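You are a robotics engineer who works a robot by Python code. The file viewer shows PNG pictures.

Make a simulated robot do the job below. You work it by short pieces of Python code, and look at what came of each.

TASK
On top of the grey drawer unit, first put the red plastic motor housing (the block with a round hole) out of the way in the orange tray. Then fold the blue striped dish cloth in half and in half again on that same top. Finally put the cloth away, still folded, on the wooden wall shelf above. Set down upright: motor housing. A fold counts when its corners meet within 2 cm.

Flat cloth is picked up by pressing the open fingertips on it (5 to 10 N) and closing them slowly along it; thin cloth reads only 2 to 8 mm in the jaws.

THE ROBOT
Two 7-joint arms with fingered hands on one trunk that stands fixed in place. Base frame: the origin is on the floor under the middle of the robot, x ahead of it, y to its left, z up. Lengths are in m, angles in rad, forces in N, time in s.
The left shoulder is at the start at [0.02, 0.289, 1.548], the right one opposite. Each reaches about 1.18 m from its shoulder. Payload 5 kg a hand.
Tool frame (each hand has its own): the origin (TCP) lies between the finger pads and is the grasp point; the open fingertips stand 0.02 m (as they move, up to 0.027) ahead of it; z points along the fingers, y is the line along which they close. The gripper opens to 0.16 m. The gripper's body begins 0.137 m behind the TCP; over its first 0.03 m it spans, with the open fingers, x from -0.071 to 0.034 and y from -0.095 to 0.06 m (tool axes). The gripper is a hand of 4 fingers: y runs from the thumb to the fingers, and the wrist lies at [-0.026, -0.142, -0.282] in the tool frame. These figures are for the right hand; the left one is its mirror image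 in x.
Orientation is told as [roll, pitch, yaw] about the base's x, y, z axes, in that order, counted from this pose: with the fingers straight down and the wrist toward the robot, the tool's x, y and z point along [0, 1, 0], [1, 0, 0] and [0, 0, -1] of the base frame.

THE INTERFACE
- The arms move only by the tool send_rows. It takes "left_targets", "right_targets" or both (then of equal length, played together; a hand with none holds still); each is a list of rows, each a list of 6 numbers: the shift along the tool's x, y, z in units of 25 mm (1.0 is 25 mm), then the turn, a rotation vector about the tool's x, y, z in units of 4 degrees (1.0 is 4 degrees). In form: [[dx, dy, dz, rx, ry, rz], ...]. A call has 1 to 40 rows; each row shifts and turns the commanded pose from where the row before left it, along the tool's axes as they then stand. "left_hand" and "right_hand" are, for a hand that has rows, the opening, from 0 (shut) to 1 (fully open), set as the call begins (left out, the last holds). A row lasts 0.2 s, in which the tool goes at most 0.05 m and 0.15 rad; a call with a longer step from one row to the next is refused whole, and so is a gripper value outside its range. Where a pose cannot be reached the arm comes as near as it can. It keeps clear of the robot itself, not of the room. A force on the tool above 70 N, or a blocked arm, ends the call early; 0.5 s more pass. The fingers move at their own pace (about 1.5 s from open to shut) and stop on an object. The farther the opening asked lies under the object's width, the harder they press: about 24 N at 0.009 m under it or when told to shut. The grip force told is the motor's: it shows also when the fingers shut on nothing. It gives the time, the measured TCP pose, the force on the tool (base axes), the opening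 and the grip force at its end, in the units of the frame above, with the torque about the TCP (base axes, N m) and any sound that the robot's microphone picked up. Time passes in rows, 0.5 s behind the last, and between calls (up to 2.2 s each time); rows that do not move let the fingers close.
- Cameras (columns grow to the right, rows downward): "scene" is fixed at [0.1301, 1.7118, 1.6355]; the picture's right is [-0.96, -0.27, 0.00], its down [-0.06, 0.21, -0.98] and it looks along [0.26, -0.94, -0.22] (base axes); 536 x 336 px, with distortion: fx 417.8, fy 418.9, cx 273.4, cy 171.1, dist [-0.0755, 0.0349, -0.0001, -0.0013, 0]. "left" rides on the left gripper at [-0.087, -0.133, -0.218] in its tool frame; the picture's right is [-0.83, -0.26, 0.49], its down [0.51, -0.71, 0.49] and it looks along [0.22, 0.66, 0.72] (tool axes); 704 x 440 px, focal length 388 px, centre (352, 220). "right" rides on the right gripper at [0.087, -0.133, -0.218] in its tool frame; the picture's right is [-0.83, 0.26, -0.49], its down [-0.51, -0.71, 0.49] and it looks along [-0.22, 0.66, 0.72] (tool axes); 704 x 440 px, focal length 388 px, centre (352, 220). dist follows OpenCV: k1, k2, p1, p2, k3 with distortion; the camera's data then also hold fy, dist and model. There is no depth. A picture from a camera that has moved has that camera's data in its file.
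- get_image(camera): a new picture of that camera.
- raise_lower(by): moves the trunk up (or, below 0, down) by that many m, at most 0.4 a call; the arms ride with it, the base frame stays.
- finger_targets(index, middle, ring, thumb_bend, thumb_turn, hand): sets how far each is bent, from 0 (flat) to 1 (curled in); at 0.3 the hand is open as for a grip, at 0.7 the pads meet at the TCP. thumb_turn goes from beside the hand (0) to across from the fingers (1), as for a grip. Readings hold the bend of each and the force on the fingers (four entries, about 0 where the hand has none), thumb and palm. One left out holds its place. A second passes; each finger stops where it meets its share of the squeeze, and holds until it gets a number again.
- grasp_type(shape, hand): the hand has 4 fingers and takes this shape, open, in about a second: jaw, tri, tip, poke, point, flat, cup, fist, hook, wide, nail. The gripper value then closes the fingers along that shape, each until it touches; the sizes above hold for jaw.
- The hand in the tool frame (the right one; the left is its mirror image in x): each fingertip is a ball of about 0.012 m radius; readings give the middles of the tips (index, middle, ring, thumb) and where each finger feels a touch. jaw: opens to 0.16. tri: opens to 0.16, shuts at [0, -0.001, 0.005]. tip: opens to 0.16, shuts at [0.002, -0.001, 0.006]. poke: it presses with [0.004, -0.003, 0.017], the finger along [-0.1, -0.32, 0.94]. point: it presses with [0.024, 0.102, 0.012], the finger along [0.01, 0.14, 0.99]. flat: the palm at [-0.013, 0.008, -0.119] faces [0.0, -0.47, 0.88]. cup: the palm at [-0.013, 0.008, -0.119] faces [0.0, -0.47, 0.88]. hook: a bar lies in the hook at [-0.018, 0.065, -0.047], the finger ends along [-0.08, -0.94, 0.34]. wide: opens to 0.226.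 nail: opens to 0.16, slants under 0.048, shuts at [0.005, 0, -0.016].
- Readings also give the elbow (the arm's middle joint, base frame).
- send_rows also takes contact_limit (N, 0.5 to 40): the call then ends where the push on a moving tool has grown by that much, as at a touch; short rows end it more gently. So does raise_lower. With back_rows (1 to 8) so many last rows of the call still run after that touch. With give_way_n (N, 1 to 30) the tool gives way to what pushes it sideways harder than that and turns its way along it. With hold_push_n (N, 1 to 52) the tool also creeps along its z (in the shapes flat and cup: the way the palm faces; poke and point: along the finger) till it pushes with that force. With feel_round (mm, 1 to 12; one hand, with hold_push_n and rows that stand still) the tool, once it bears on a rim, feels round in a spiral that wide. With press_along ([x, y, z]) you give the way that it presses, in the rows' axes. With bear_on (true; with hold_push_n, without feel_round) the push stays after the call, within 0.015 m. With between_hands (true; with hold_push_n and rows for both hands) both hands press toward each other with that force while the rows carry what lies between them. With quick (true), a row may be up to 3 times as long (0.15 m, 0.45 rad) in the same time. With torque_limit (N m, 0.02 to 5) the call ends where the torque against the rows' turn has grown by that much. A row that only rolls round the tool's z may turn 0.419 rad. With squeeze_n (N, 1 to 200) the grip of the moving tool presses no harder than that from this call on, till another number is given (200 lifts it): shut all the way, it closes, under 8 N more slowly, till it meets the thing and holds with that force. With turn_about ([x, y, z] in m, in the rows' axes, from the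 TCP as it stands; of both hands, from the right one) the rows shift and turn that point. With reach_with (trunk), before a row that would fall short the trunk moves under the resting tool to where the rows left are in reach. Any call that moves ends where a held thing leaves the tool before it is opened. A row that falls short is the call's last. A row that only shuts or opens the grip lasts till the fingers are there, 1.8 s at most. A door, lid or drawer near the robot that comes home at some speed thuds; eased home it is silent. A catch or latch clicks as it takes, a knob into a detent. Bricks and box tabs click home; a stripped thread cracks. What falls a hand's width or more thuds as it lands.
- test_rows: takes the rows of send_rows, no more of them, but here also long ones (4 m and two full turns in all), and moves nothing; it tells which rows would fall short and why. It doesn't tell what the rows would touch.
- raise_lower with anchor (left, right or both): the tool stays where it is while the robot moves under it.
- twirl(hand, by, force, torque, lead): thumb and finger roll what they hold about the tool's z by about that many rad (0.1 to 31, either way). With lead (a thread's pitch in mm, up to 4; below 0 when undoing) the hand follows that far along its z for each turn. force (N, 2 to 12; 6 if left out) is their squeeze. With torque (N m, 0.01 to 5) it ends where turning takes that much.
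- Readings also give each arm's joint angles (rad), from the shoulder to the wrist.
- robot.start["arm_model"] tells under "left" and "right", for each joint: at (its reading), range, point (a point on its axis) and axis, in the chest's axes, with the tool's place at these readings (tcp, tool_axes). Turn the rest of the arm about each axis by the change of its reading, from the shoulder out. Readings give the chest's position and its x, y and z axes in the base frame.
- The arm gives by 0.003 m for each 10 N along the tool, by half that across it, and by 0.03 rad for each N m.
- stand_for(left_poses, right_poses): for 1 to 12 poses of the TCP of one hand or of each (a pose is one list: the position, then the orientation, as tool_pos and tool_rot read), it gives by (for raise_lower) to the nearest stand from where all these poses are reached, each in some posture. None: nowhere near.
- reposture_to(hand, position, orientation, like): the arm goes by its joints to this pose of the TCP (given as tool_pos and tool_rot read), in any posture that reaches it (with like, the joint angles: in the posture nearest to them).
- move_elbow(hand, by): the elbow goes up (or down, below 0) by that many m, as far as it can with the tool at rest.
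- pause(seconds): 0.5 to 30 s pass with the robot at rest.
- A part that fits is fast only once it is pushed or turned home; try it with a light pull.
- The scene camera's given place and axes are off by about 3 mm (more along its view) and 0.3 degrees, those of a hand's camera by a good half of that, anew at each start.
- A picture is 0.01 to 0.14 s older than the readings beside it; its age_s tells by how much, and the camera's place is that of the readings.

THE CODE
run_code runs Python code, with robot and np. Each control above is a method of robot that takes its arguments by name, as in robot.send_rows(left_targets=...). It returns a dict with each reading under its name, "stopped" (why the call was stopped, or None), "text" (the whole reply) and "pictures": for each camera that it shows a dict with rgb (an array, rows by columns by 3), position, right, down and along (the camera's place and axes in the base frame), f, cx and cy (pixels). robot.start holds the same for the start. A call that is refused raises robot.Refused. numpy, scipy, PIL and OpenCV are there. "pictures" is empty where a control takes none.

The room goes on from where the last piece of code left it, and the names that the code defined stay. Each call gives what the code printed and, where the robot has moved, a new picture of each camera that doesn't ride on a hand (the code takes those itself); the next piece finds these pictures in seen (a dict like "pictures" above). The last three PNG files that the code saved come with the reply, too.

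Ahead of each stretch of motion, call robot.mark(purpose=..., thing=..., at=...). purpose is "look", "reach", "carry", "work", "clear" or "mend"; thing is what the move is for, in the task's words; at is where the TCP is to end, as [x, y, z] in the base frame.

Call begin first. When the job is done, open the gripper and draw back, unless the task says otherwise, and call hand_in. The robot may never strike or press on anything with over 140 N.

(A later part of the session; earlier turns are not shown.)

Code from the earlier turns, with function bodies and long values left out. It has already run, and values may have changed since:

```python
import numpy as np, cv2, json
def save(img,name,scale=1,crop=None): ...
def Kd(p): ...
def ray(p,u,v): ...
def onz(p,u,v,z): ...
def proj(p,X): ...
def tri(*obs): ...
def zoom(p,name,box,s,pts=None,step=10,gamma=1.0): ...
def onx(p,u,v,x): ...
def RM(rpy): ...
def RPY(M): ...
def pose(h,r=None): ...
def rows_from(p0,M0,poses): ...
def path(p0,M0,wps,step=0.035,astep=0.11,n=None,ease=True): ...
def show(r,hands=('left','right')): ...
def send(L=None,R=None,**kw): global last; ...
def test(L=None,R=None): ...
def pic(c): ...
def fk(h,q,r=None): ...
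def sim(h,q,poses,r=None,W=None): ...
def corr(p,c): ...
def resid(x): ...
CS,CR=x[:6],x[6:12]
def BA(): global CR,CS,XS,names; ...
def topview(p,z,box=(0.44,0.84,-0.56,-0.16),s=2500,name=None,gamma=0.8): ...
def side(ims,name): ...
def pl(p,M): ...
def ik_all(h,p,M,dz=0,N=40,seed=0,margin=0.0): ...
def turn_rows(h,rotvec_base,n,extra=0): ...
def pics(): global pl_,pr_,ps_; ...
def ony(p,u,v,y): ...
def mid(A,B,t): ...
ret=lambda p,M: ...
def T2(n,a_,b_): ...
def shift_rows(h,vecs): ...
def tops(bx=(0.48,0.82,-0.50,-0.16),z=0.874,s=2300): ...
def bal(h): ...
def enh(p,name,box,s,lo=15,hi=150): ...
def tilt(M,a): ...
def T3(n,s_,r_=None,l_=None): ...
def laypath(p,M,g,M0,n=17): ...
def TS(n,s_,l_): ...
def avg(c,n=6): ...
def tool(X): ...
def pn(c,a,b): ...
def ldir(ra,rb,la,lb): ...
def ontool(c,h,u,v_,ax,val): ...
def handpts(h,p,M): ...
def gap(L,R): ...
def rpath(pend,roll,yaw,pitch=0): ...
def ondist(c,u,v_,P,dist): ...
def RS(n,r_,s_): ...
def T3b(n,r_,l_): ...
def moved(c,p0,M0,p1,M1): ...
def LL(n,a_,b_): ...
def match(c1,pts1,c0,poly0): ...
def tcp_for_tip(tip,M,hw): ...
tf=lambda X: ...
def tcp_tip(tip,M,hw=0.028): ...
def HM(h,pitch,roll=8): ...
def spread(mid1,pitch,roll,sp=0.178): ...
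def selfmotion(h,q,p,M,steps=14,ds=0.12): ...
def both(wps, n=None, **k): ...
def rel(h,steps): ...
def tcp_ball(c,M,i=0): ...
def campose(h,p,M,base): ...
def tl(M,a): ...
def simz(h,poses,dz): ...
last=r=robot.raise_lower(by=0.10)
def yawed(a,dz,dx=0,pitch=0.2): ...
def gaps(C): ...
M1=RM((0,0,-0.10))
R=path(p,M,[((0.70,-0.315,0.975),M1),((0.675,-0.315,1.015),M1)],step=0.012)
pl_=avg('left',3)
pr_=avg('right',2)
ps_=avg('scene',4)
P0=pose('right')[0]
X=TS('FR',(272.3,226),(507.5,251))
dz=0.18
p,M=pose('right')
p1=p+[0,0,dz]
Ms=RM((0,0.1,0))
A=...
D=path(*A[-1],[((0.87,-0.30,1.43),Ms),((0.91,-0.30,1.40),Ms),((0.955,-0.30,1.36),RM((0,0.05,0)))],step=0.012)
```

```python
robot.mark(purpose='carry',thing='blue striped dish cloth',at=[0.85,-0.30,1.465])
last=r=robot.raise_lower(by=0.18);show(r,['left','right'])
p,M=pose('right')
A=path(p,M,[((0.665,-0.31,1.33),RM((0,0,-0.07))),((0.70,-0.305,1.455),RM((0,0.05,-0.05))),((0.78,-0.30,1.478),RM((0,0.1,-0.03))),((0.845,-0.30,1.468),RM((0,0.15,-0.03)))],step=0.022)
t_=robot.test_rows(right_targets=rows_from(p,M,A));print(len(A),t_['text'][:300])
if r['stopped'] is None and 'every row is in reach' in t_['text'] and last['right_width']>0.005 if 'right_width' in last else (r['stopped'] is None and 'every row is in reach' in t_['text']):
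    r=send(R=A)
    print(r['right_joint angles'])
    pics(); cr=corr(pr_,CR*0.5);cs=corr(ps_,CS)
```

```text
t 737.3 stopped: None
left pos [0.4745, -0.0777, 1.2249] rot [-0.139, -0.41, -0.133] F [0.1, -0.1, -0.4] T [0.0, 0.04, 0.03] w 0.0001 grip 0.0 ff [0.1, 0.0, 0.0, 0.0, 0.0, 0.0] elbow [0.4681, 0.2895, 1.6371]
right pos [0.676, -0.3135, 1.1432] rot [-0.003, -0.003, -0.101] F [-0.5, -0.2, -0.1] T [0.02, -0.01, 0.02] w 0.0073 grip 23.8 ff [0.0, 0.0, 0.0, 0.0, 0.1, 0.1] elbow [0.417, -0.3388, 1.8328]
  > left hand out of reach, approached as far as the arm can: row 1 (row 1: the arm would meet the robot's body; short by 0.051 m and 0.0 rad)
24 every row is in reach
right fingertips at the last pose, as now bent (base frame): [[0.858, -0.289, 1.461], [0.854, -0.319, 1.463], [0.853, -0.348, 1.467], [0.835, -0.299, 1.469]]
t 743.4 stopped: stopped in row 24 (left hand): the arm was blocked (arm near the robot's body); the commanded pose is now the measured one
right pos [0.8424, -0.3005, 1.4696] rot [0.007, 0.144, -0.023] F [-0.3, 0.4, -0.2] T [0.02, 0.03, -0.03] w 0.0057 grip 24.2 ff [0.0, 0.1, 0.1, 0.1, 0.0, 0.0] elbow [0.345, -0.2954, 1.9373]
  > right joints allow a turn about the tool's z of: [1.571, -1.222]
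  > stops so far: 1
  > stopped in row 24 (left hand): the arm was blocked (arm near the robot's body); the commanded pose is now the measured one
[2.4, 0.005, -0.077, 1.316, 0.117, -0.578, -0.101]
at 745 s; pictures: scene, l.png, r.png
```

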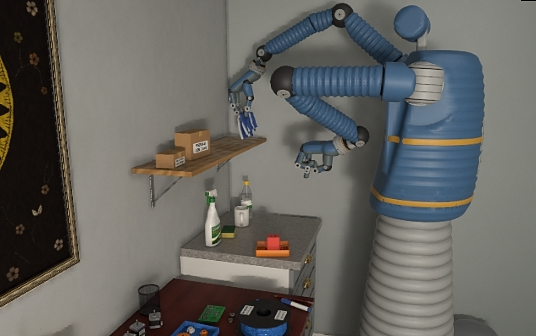

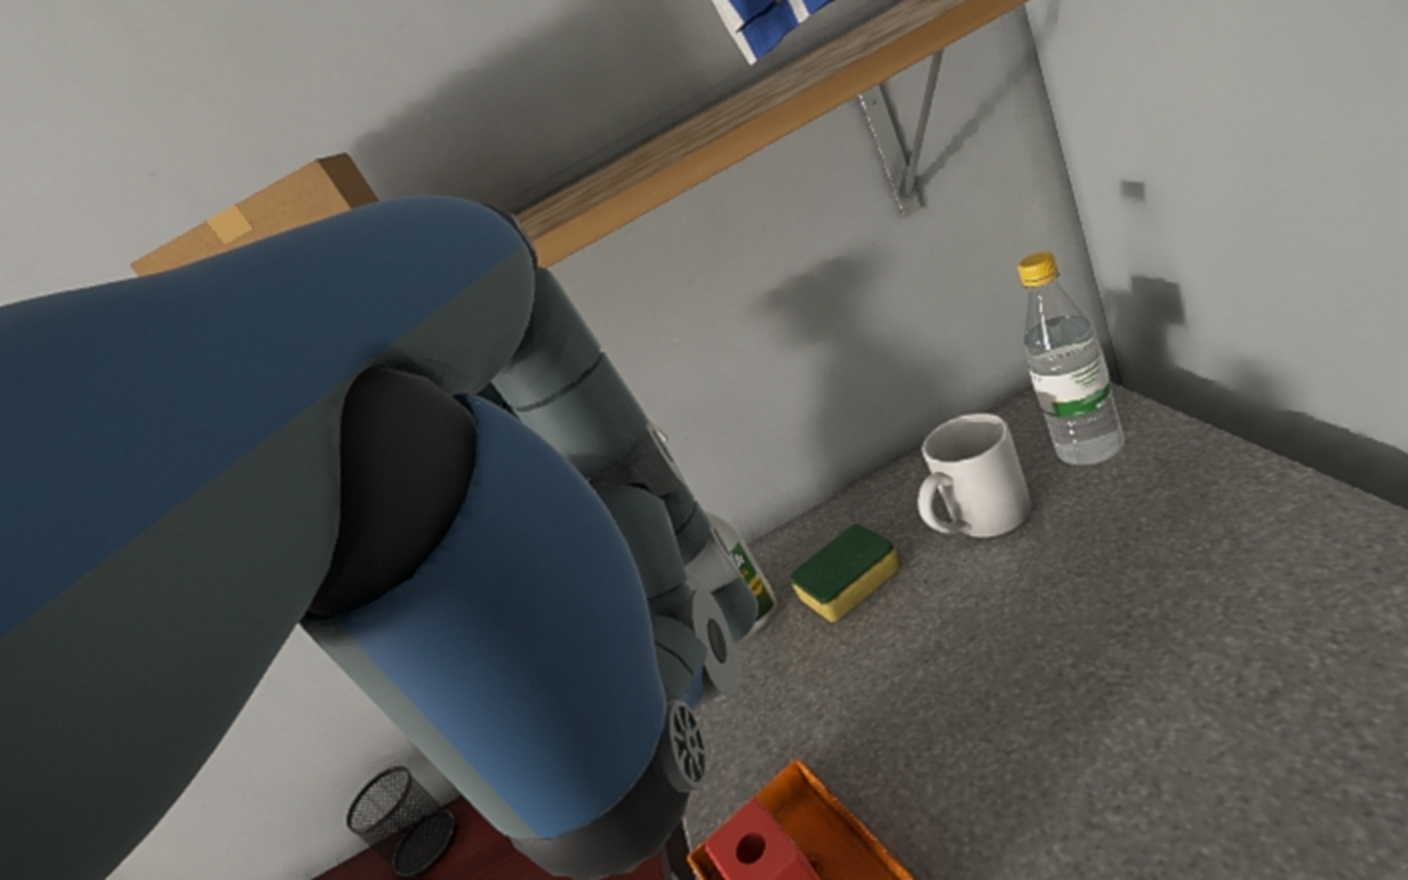

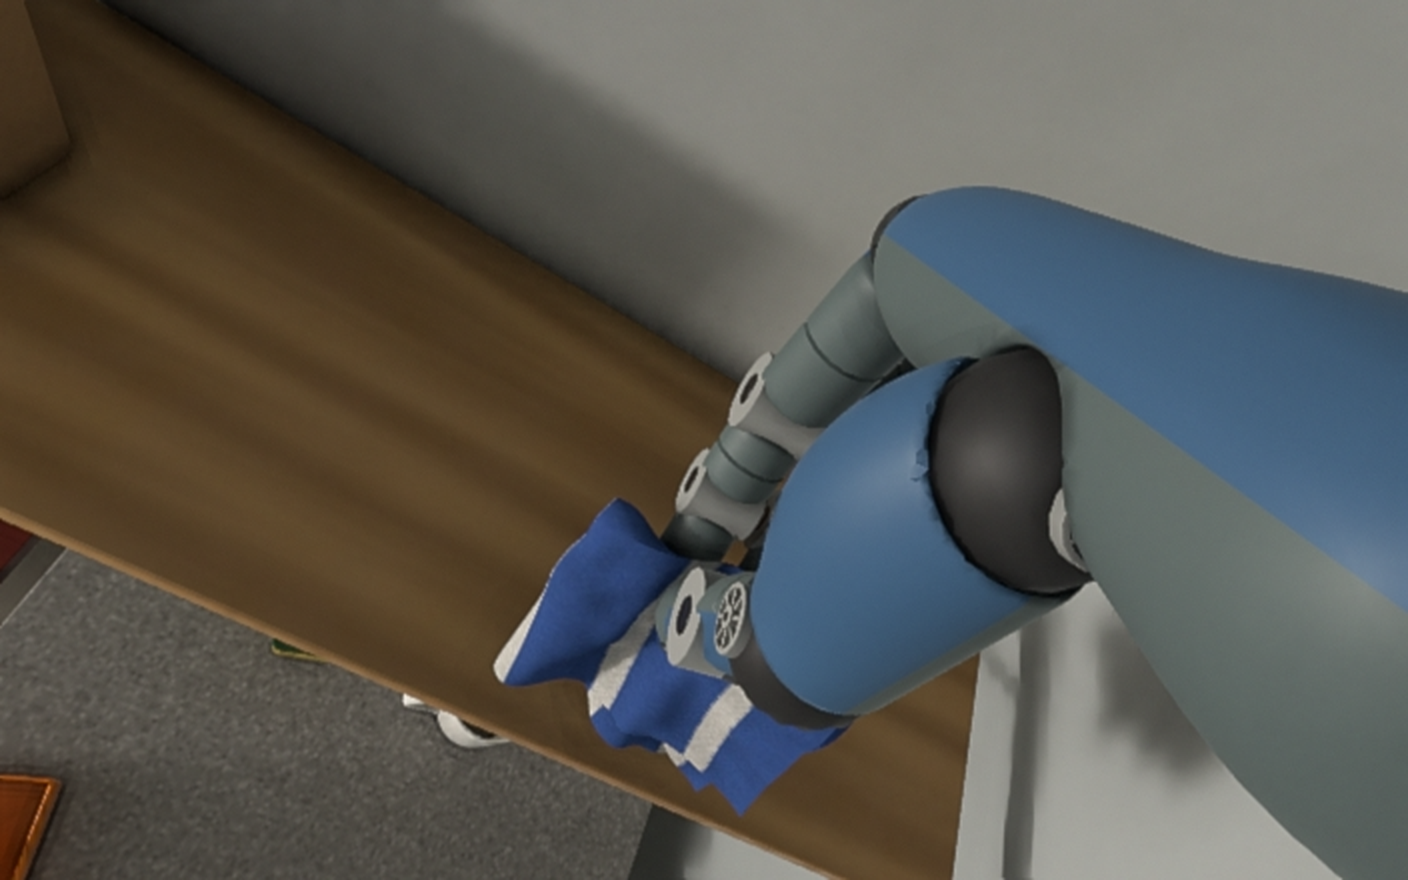

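```python
print(r['text'])
zoom(pr_,'z2.png',(220,220,460,440),5,gamma=0.6)
zoom(ps_,'z3.png',(215,85,285,160),14,gamma=0.7)
zoom(pl_,'z.png',(330,0,520,110),7,gamma=0.7)
```

```text
time_s: 743.4
left_tool_pos: [0.4743, -0.0777, 1.2256]
left_tool_rot: [-0.139, -0.412, -0.133]
left_force: [-0.5, -1.1, 0.6]
left_wrist_torque: [-0.01, 0.01, 0.03]
left_width: 0.0001
left_finger_force: 0.0
left_shape: poke
left_bend: [0.71, 0.93, 0.95, 1.0, 1.0]
left_finger forces: [0.1, 0.0, 0.0, 0.0, 0.0, 0.1]
left_fingertips: [[-0.0047, 0.0001, 0.0047], [0.0161, -0.0061, -0.0731], [0.0448, -0.0119, -0.0875], [-0.0096, -0.006, -0.0642]]
left_joint angles: [1.634, 0.056, 0.904, 2.34, 0.255, 1.742, -0.714]
left_elbow: [0.465, 0.2856, 1.638]
right_tool_pos: [0.8424, -0.3005, 1.4696]
right_tool_rot: [0.007, 0.144, -0.023]
right_force: [-0.3, 0.4, -0.2]
right_wrist_torque: [0.02, 0.03, -0.03]
right_width: 0.0057
right_finger_force: 24.2
right_shape: jaw
right_bend: [0.68, 0.7, 0.7, 0.71, 1.0]
right_finger forces: [0.0, 0.1, 0.1, 0.1, 0.0, 0.0]
right_fingertips: [[0.0102, 0.0163, 0.0061], [-0.0195, 0.0128, 0.005], [-0.0484, 0.0096, 0.0001], [0.001, -0.0077, 0.0019]]
right_joint angles: [2.4, 0.005, -0.077, 1.316, 0.117, -0.578, -0.101]
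right_elbow: [0.345, -0.2954, 1.9373]
right joints allow a turn about the tool's z of: [1.571, -1.222]
trunk travel left (down, up): [-0.633, 0.057]
chest position: [0.0135, -0.0017, 1.6302]
chest axes: [[1.0, 0.0001, -0.0079], [0.0, 1.0, 0.0014], [0.0079, -0.0014, 1.0]]
stops so far: 1
stopped in row 24 (left hand): the arm was blocked (arm near the robot's body); the commanded pose is now the measured one
at 745 s; pictures: z2.png, z3.png, z.png
```

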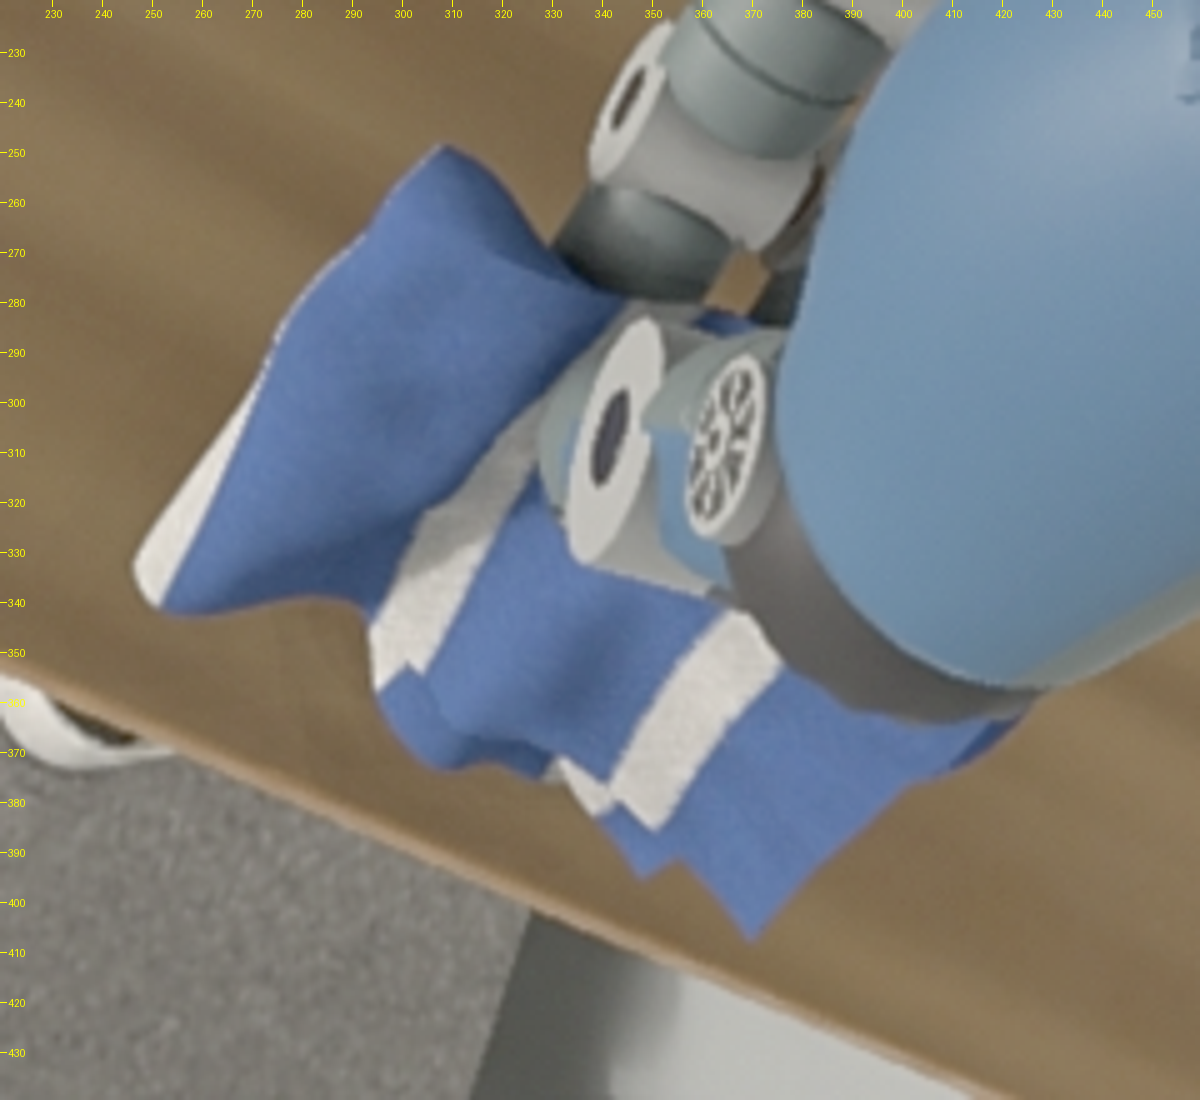

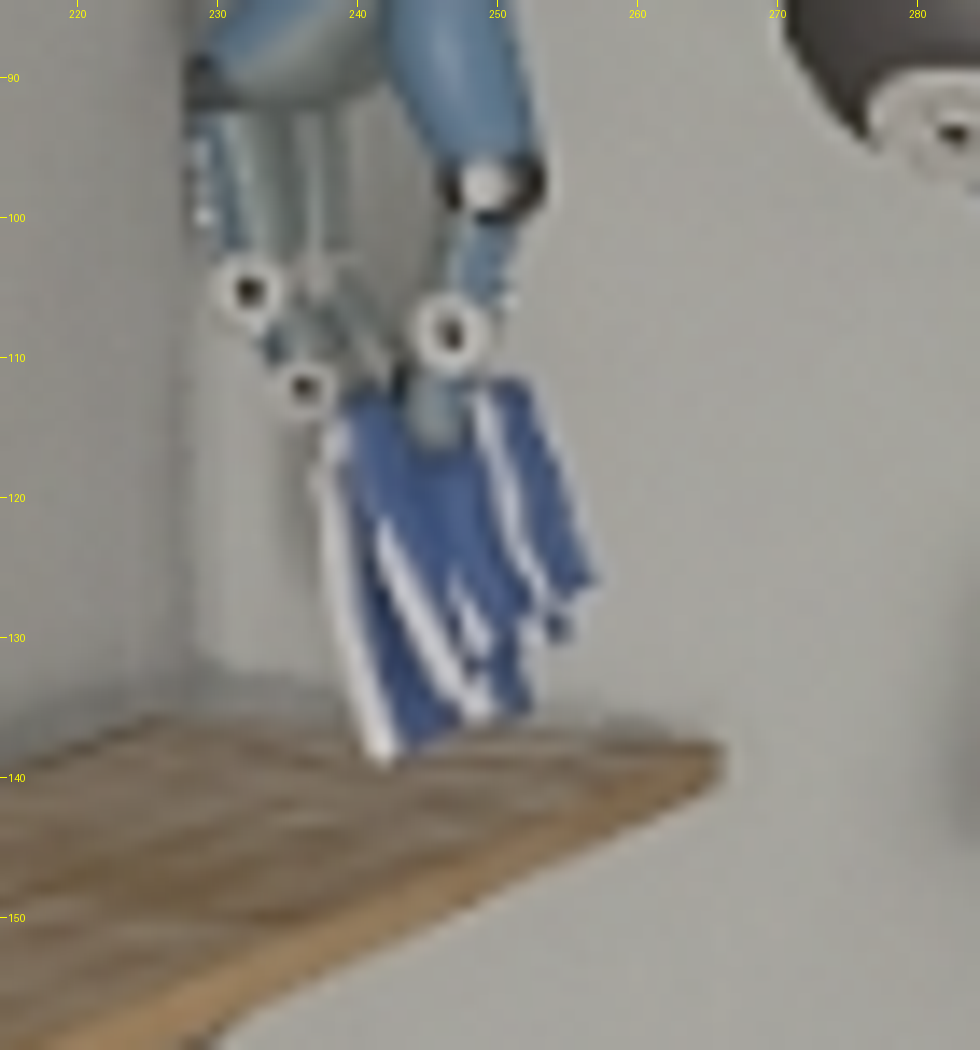

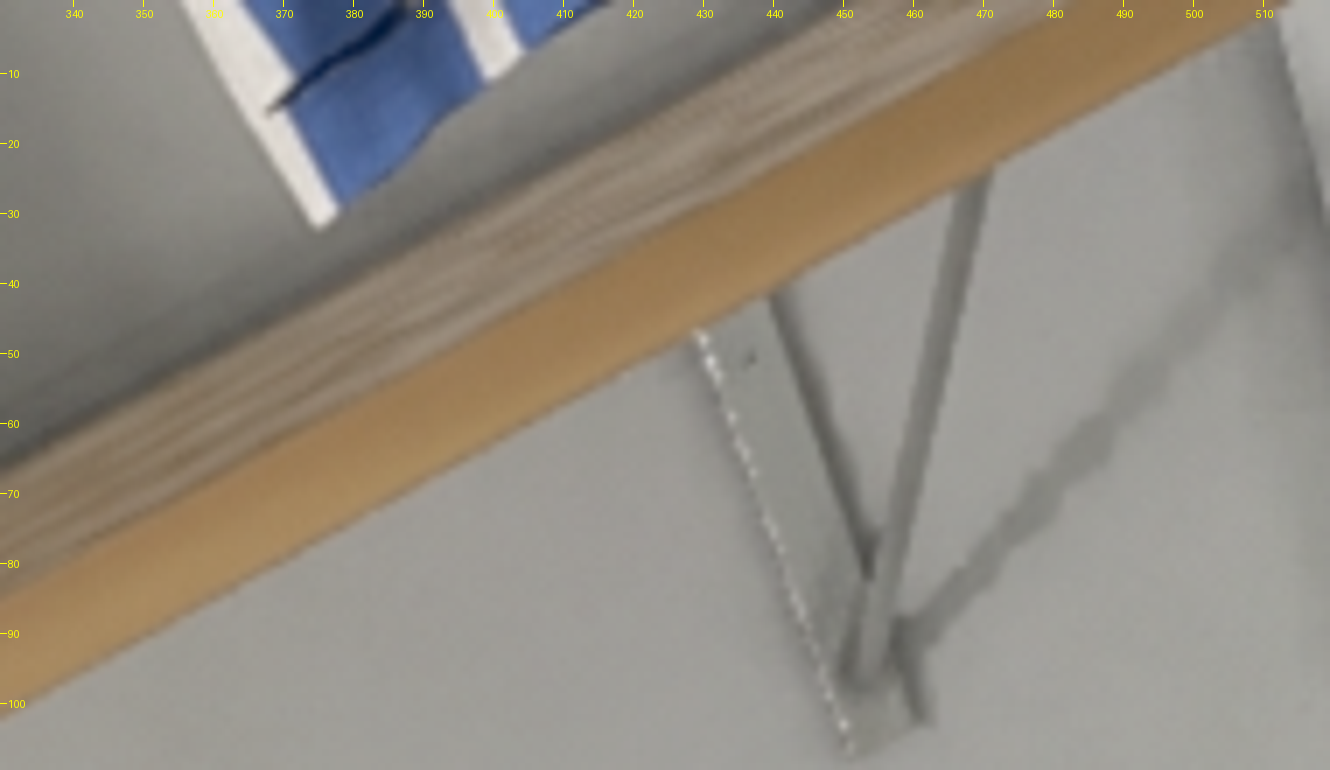

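```python
def plane(c,uv1,uv2):
    o,a=ray(c,*uv1);_,b=ray(c,*uv2);n=np.cross(a,b);n/=np.linalg.norm(n);return n,n@o
def line_xz(P1,P2,y):
    A=np.array([[P1[0][0],P1[0][2]],[P2[0][0],P2[0][2]]]);b=np.array([P1[1]-P1[0][1]*y,P2[1]-P2[0][1]*y]);return np.linalg.solve(A,b)
PL=plane(pl_,(330,81),(470,4.5));PR=plane(cr,(230,355),(410,434.5))
print('front top edge',line_xz(PL,PR,-0.3))
PLb=plane(pl_,(330,61),(440,1.5));PRb=plane(cr,(75,7),(360,183.5))
print('back edge',line_xz(PLb,PRb,-0.25))
pL,ML=pose('left')
for P,rpy in (((0.70,-0.10,1.44),(-0.14,-0.42,-0.13)),((0.70,-0.08,1.44),(-0.14,-0.42,-0.2)),((0.71,-0.09,1.45),(-0.14,-0.42,-0.3))):
    c=campose('left',np.array(P),RM(rpy),pl_)
    print(P,rpy,c['position'],np.round(proj(c,np.array([(0.82,-0.37,1.32),(0.84,-0.25,1.32),(0.97,-0.25,1.33),(0.97,-0.38,1.33),(0.87,-0.3,1.45)]))).tolist())
Lp=path(pL,ML,[((0.57,-0.08,1.30),ML),((0.70,-0.09,1.44),RM((-0.14,-0.42,-0.18)))],step=0.04)
p,M=pose('right')
Rp=path(p,M,[((0.86,-0.30,1.449),RM((0,0.15,-0.02)))],n=len(Lp))
print(len(Lp),min(gap(Lp,Rp)),max(handpts('left',*x)[:,0].max() for x in Lp),sim('left',last['left_joint angles'],Lp)[-1])
test(L=Lp,R=Rp)
```

```text
front top edge [0.8021 1.322 ]
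back edge [1.0459 1.328 ]
(0.7, -0.1, 1.44) (-0.14, -0.42, -0.13) [ 0.4811 -0.1283  1.5942] [[593.0, 201.0], [488.0, 246.0], [438.0, 202.0], [518.0, 158.0], [478.0, 118.0]]
(0.7, -0.08, 1.44) (-0.14, -0.42, -0.2) [ 0.4796 -0.0929  1.5942] [[588.0, 191.0], [490.0, 238.0], [435.0, 200.0], [510.0, 155.0], [477.0, 113.0]]
(0.71, -0.09, 1.45) (-0.14, -0.42, -0.3) [ 0.4894 -0.0808  1.6042] [[562.0, 203.0], [473.0, 253.0], [415.0, 217.0], [484.0, 171.0], [455.0, 132.0]]
10 0.141 0.7599774055469362 (array([ 2.0198,  0.2947,  1.099 ,  1.9901,  0.6339,  1.0664, -1.1495]), array([0.4226, 0.3909, 1.8062]))
every row is in reach
left fingertips at the last pose, as now bent (base frame): [[0.701, -0.096, 1.437], [0.671, -0.058, 1.502], [0.668, -0.026, 1.509], [0.669, -0.085, 1.497]]
right fingertips at the last pose, as now bent (base frame): [[0.875, -0.291, 1.44], [0.87, -0.321, 1.442], [0.869, -0.348, 1.447], [0.852, -0.299, 1.448]]
at 745 s; pictures: scene
```

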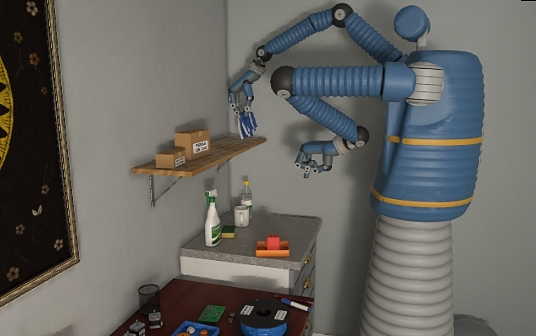

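```python
Rp=path(p,M,[((0.86,-0.30,1.451),RM((0,0.15,-0.02)))],n=len(Lp))
robot.mark(purpose='carry',thing='blue striped dish cloth',at=[0.86,-0.30,1.451])
r=send(L=Lp,R=Rp)
pl_=avg('left',2);zoom(pl_,'z.png',(420,80,620,260),7,gamma=0.6)
pr_=avg('right',2);cr=corr(pr_,CR*0.5);zoom(pr_,'z2.png',(220,220,460,440),5,gamma=0.6)
ps_=avg('scene',3);cs=corr(ps_,CS);zoom(ps_,'z3.png',(210,95,275,155),16,gamma=0.7)
```

```text
t 747.4 stopped: None
left pos [0.7018, -0.0891, 1.4387] rot [-0.143, -0.418, -0.177] F [1.6, 0.2, -0.5] T [0.0, 0.0, -0.02] w 0.0001 grip 0.1 ff [0.0, 0.0, 0.0, 0.0, 0.1, 0.0] elbow [0.4174, 0.3921, 1.8117]
right pos [0.8608, -0.3001, 1.4517] rot [-0.003, 0.154, -0.025] F [0.7, 0.5, -0.3] T [-0.02, -0.04, 0.0] w 0.0057 grip 23.9 ff [0.1, 0.0, 0.0, 0.0, 0.2, 0.0] elbow [0.3654, -0.2913, 1.9169]
  > left joints allow a turn about the tool's z of: [4.014, -5.411]
  > right joints allow a turn about the tool's z of: [1.396, -1.047]
  > stops so far: 1
at 747 s; pictures: scene, z.png, z2.png, z3.png
```

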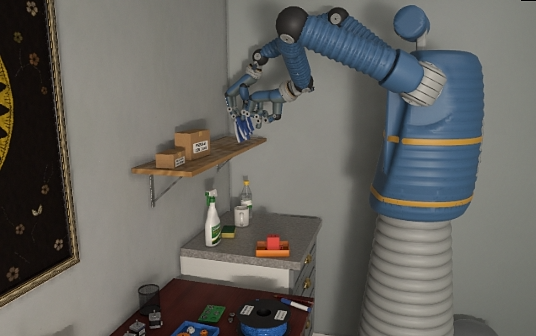

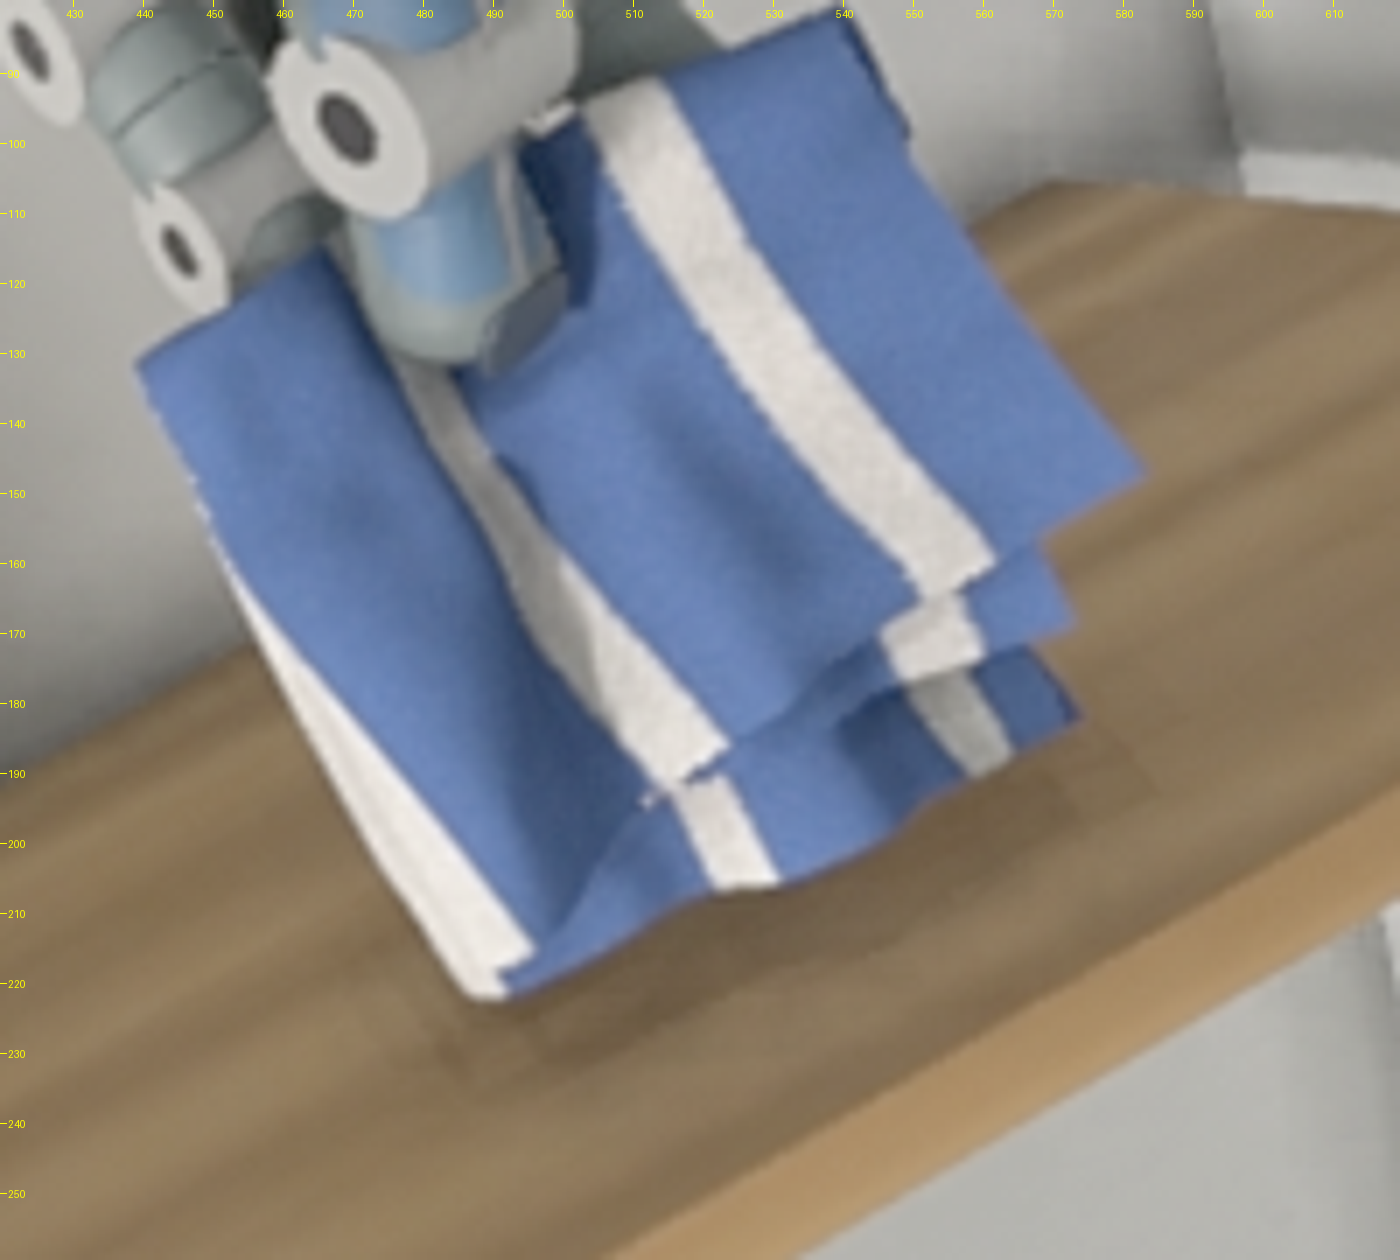

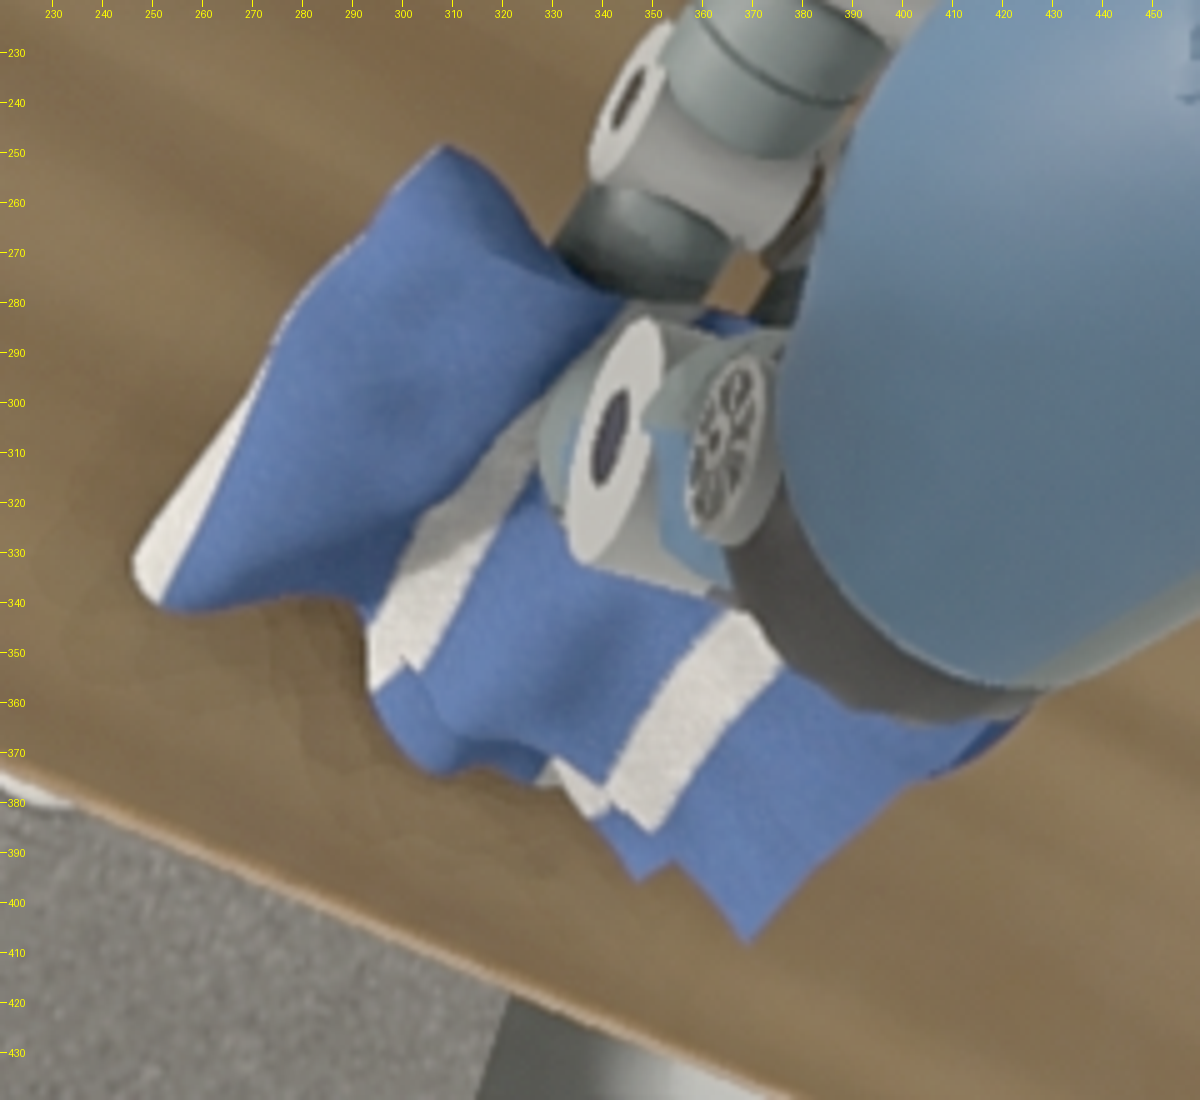

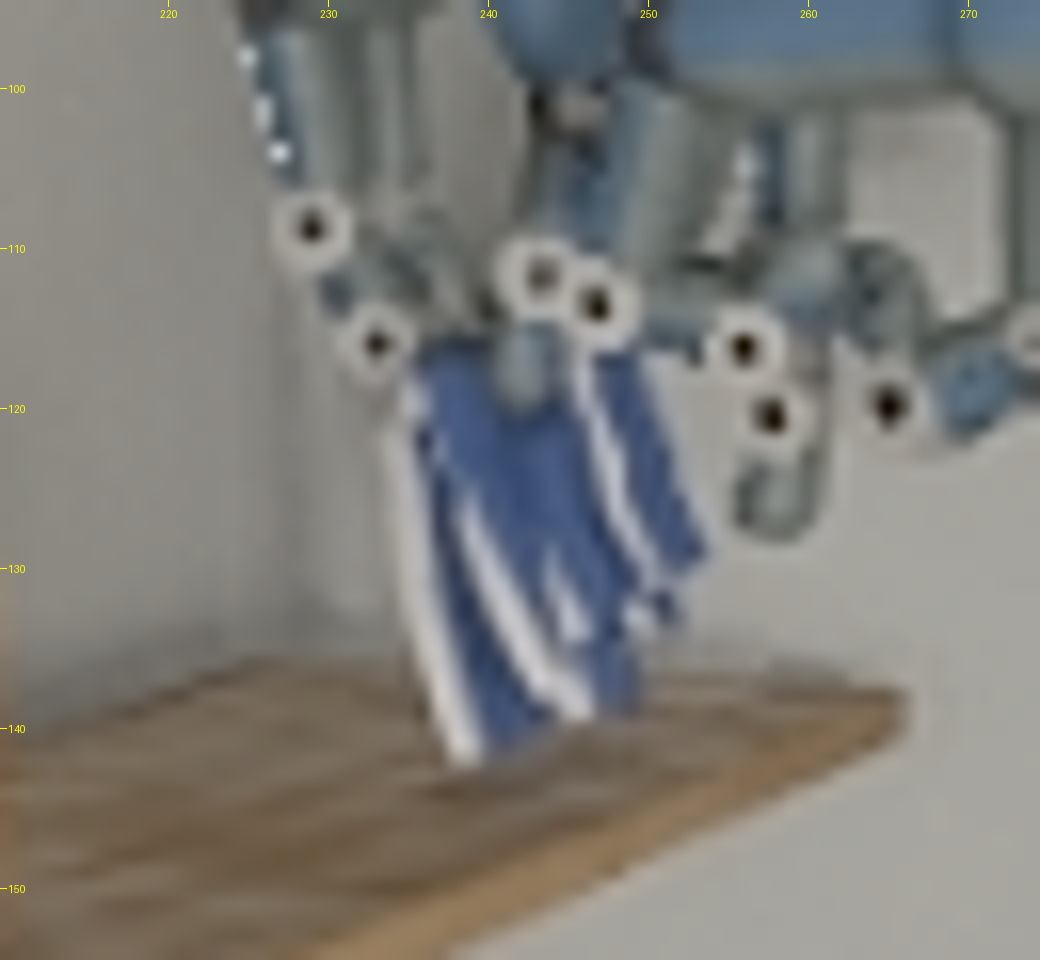

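```python
P0=pose('right')[0]
for n,a_,b_ in (('FL',(252,340),(496,215.5)),('C1',(369,408.5),(583.5,147)),('C2',(347.5,396),(573.5,168.5))):
    X=T2(n,a_,b_);print('   rel',X-P0)
p,M=pose('right')
robot.mark(purpose='carry',thing='blue striped dish cloth',at=[0.935,-0.315,1.362])
D=path(p,M,[((0.866,-0.301,1.441),RM((0,0.15,-0.03))),((0.884,-0.306,1.424),RM((0,0.15,-0.10))),((0.893,-0.310,1.414),RM((0,0.15,-0.15)))],step=0.006,astep=0.03)
t_=robot.test_rows(right_targets=rows_from(p,M,D));print(len(D),t_['text'][:100])
if 'every row is in reach' in t_['text']:
    r=send(R=D)
    pl_=avg('left',2);zoom(pl_,'z.png',(420,100,600,250),8,gamma=0.6)
    pr_=avg('right',2);cr=corr(pr_,CR*0.5);zoom(pr_,'z2.png',(220,220,460,440),5,gamma=0.6)
    ps_=avg('scene',3);cs=corr(ps_,CS);zoom(ps_,'z3.png',(205,100,270,160),16,gamma=0.7)
```

```text
FL [ 0.8294 -0.2648  1.3538] [0.0, 0.0]
   rel [-0.0314  0.0353 -0.0979]
C1 [ 0.8128 -0.3692  1.3837] [0.0005, 0.0005]
   rel [-0.048  -0.0691 -0.068 ]
C2 [ 0.8183 -0.3572  1.3633] [0.0004, 0.0004]
   rel [-0.0425 -0.0571 -0.0884]
11 every row is in reach
right fingertips at the last pose, as now bent (base frame): [[0.908, -0.302, 
t 750.0 stopped: None
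right pos [0.892, -0.3093, 1.4137] rot [0.004, 0.15, -0.146] F [-0.7, 0.1, 0.3] T [0.01, 0.02, -0.02] w 0.0057 grip 23.9 ff [0.0, 0.0, 0.1, 0.1, 0.0, 0.0] elbow [0.3969, -0.2793, 1.879]
  > right joints allow a turn about the tool's z of: [1.047, -1.047]
  > stops so far: 1
at 750 s; pictures: scene, z.png, z2.png, z3.png
```

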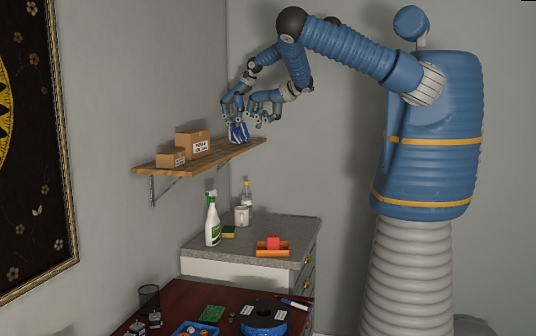

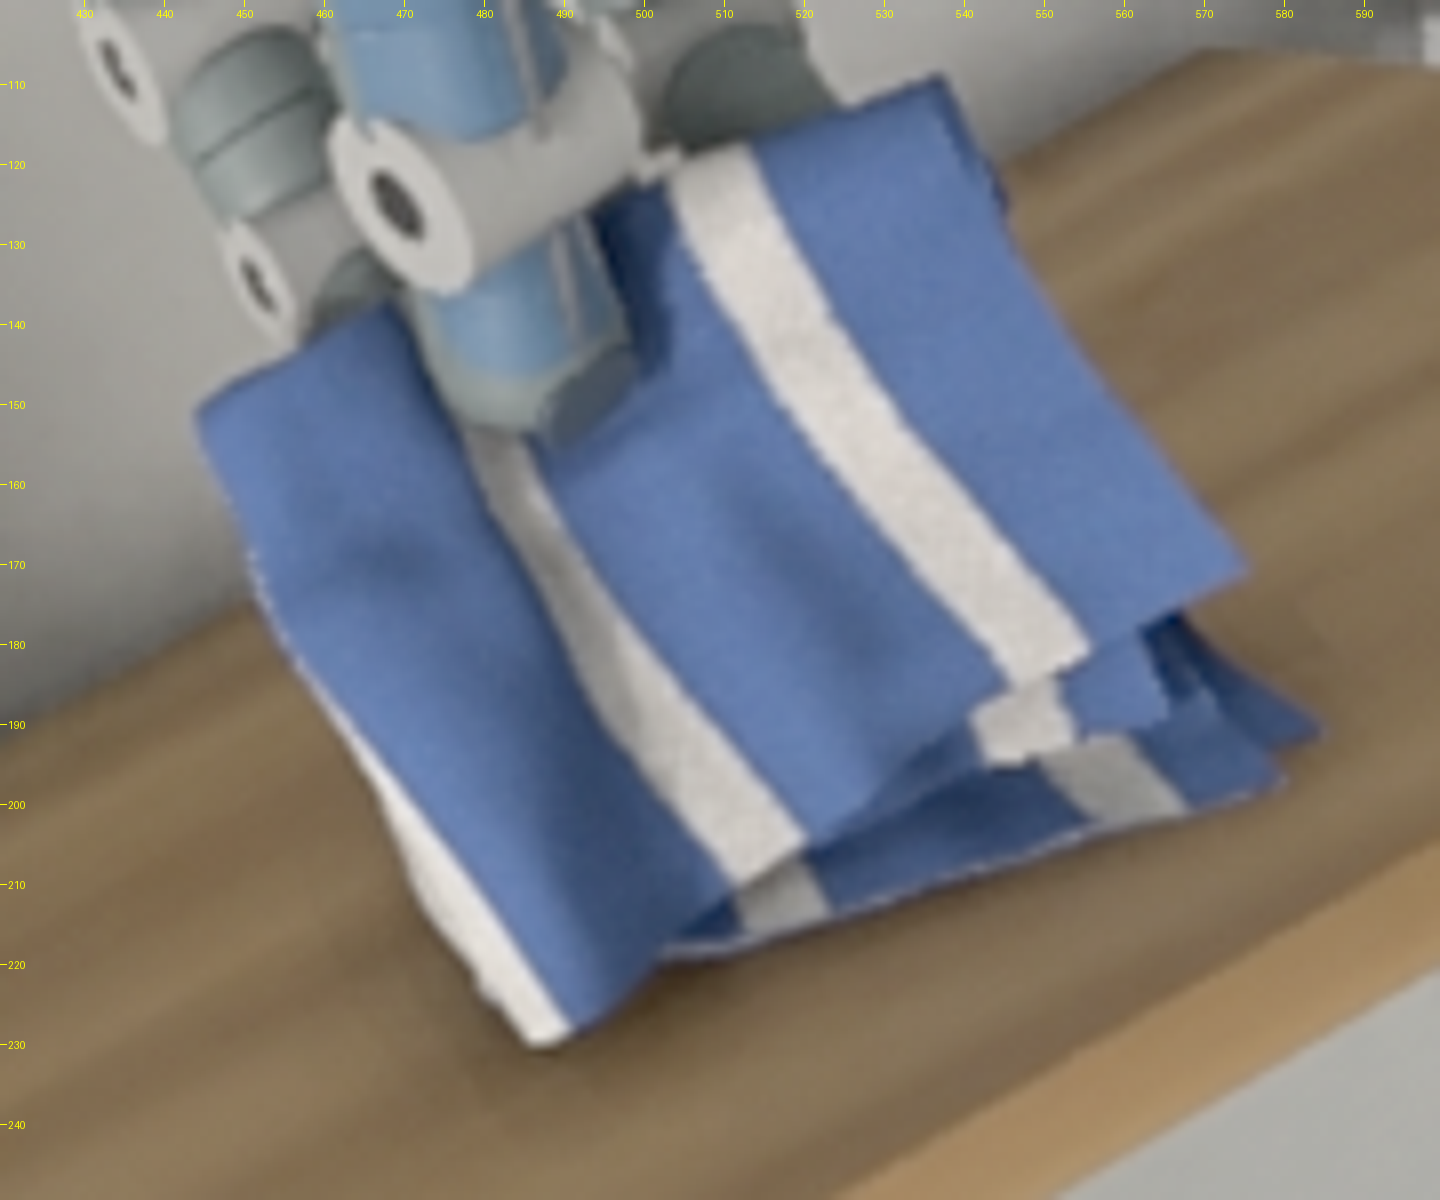

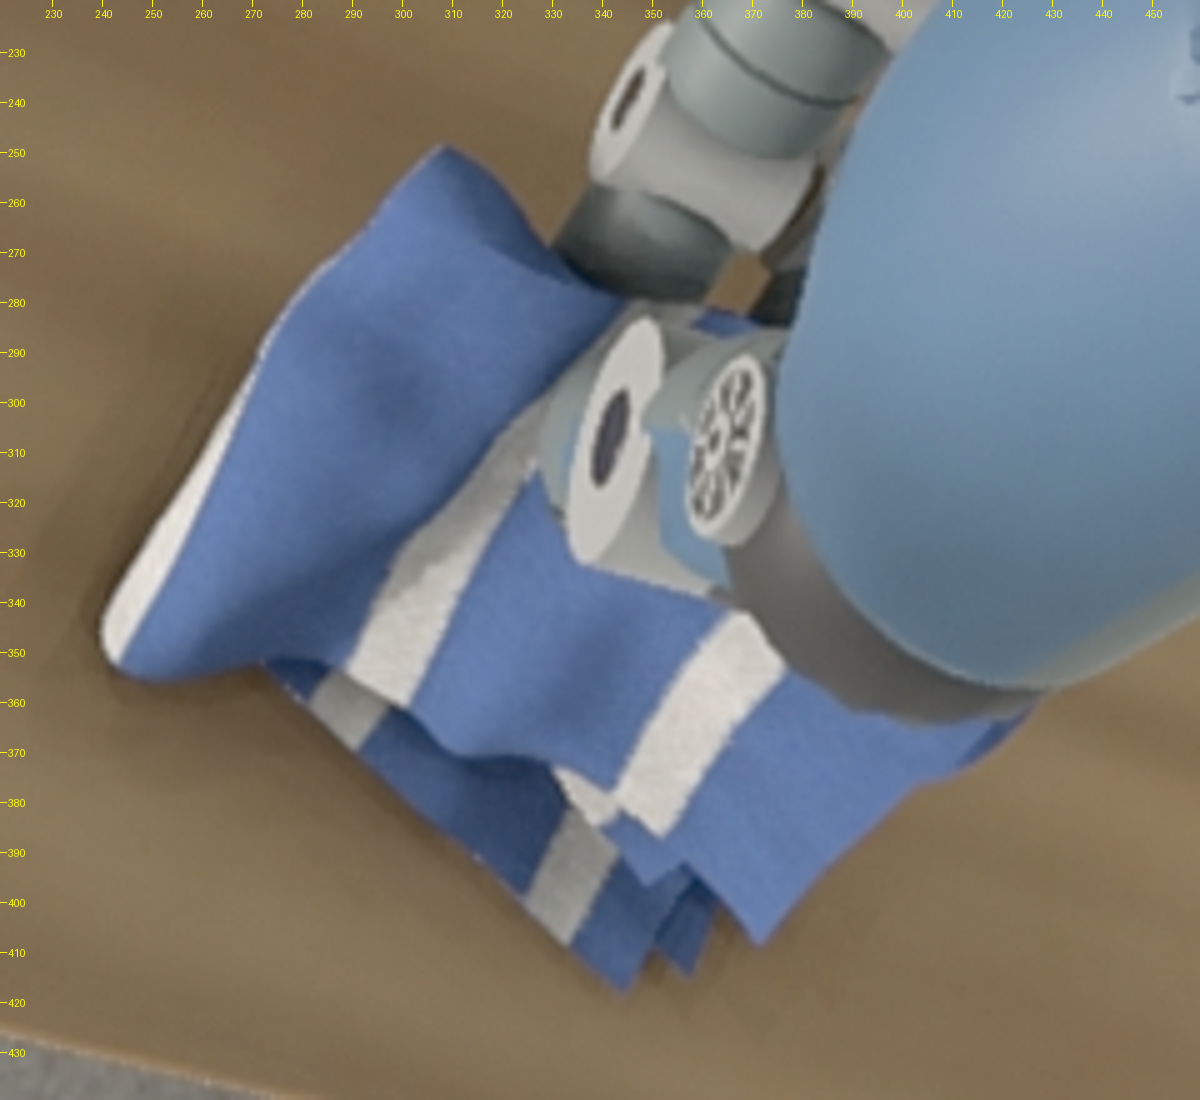

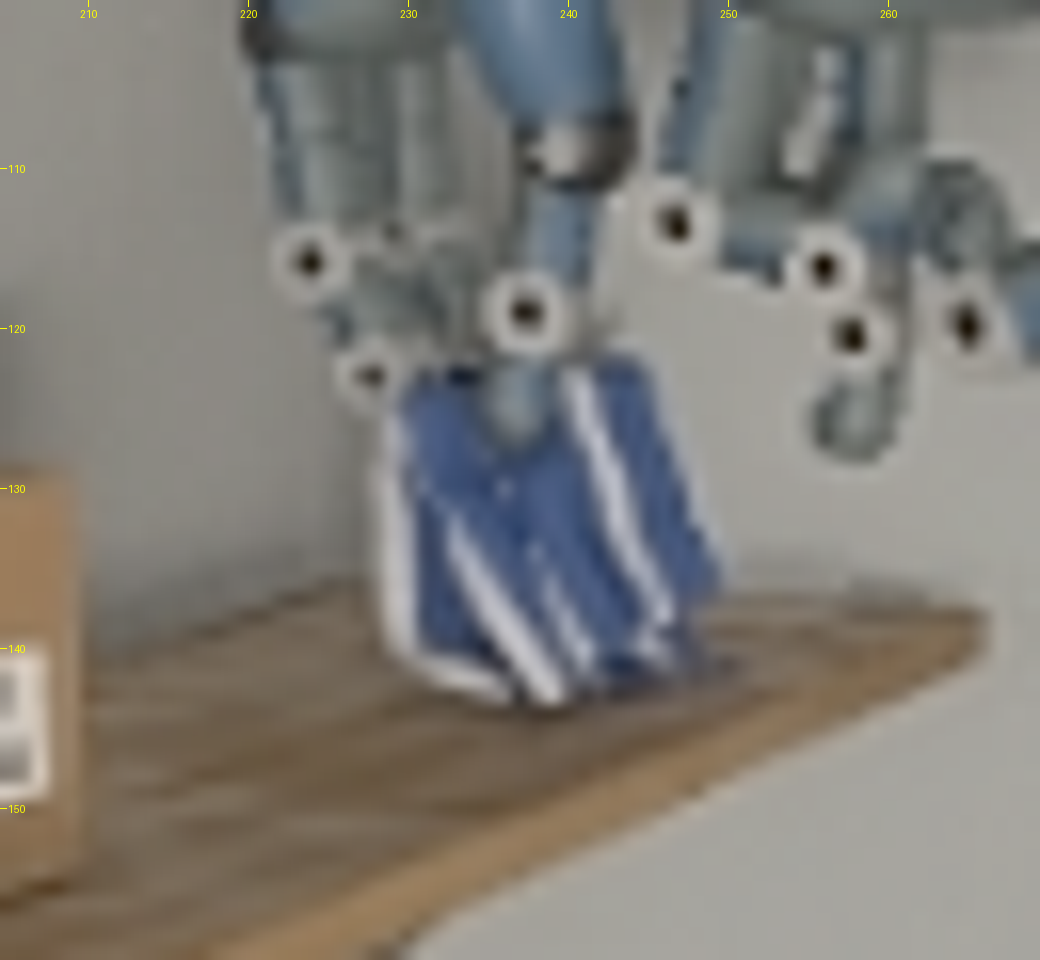

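```python
C={}
for n,a_,b_ in (('C1',(371.5,409),(576,171)),('C2',(349,397),(566,189.3)),('C3',(344,418.3),(580.5,197.7)),('C4',(357.3,415),(585.5,191.5))):
    C[n]=T2(n,a_,b_)
T2('FL',(243.5,353),(491.5,228));T2('s2 top',(300.5,361),(520,204.5));T2('s2 bottom',(290.5,369.5),(523.5,213.5))
print('FR',onz(pl_,479.5,223.5,1.321),TS('FR',(235.5,142.7),(479.5,223.5)))
print(pose('right')[0])
```

```text
C1 [ 0.8377 -0.3737  1.3462] [0.0001, 0.0001]
C2 [ 0.844  -0.3612  1.3269] [0.0, 0.0]
C3 [ 0.828  -0.3643  1.3185] [0.0002, 0.0002]
C4 [ 0.8331 -0.376   1.3185] [0.0001, 0.0001]
FL [ 0.8539 -0.2652  1.3258] [0.0001, 0.0001]
s2 top [ 0.8598 -0.3107  1.33  ] [0.0, 0.0]
s2 bottom [ 0.8526 -0.3072  1.3215] [0.0003, 0.0003]
FR [ 0.8743 -0.2615  1.3266] [0.0006, 0.0006]
FR [ 0.8814 -0.2645  1.321 ] [ 0.8743 -0.2615  1.3266]
[ 0.892  -0.3093  1.4137]
at 750 s; pictures: none, as the robot has not moved
```

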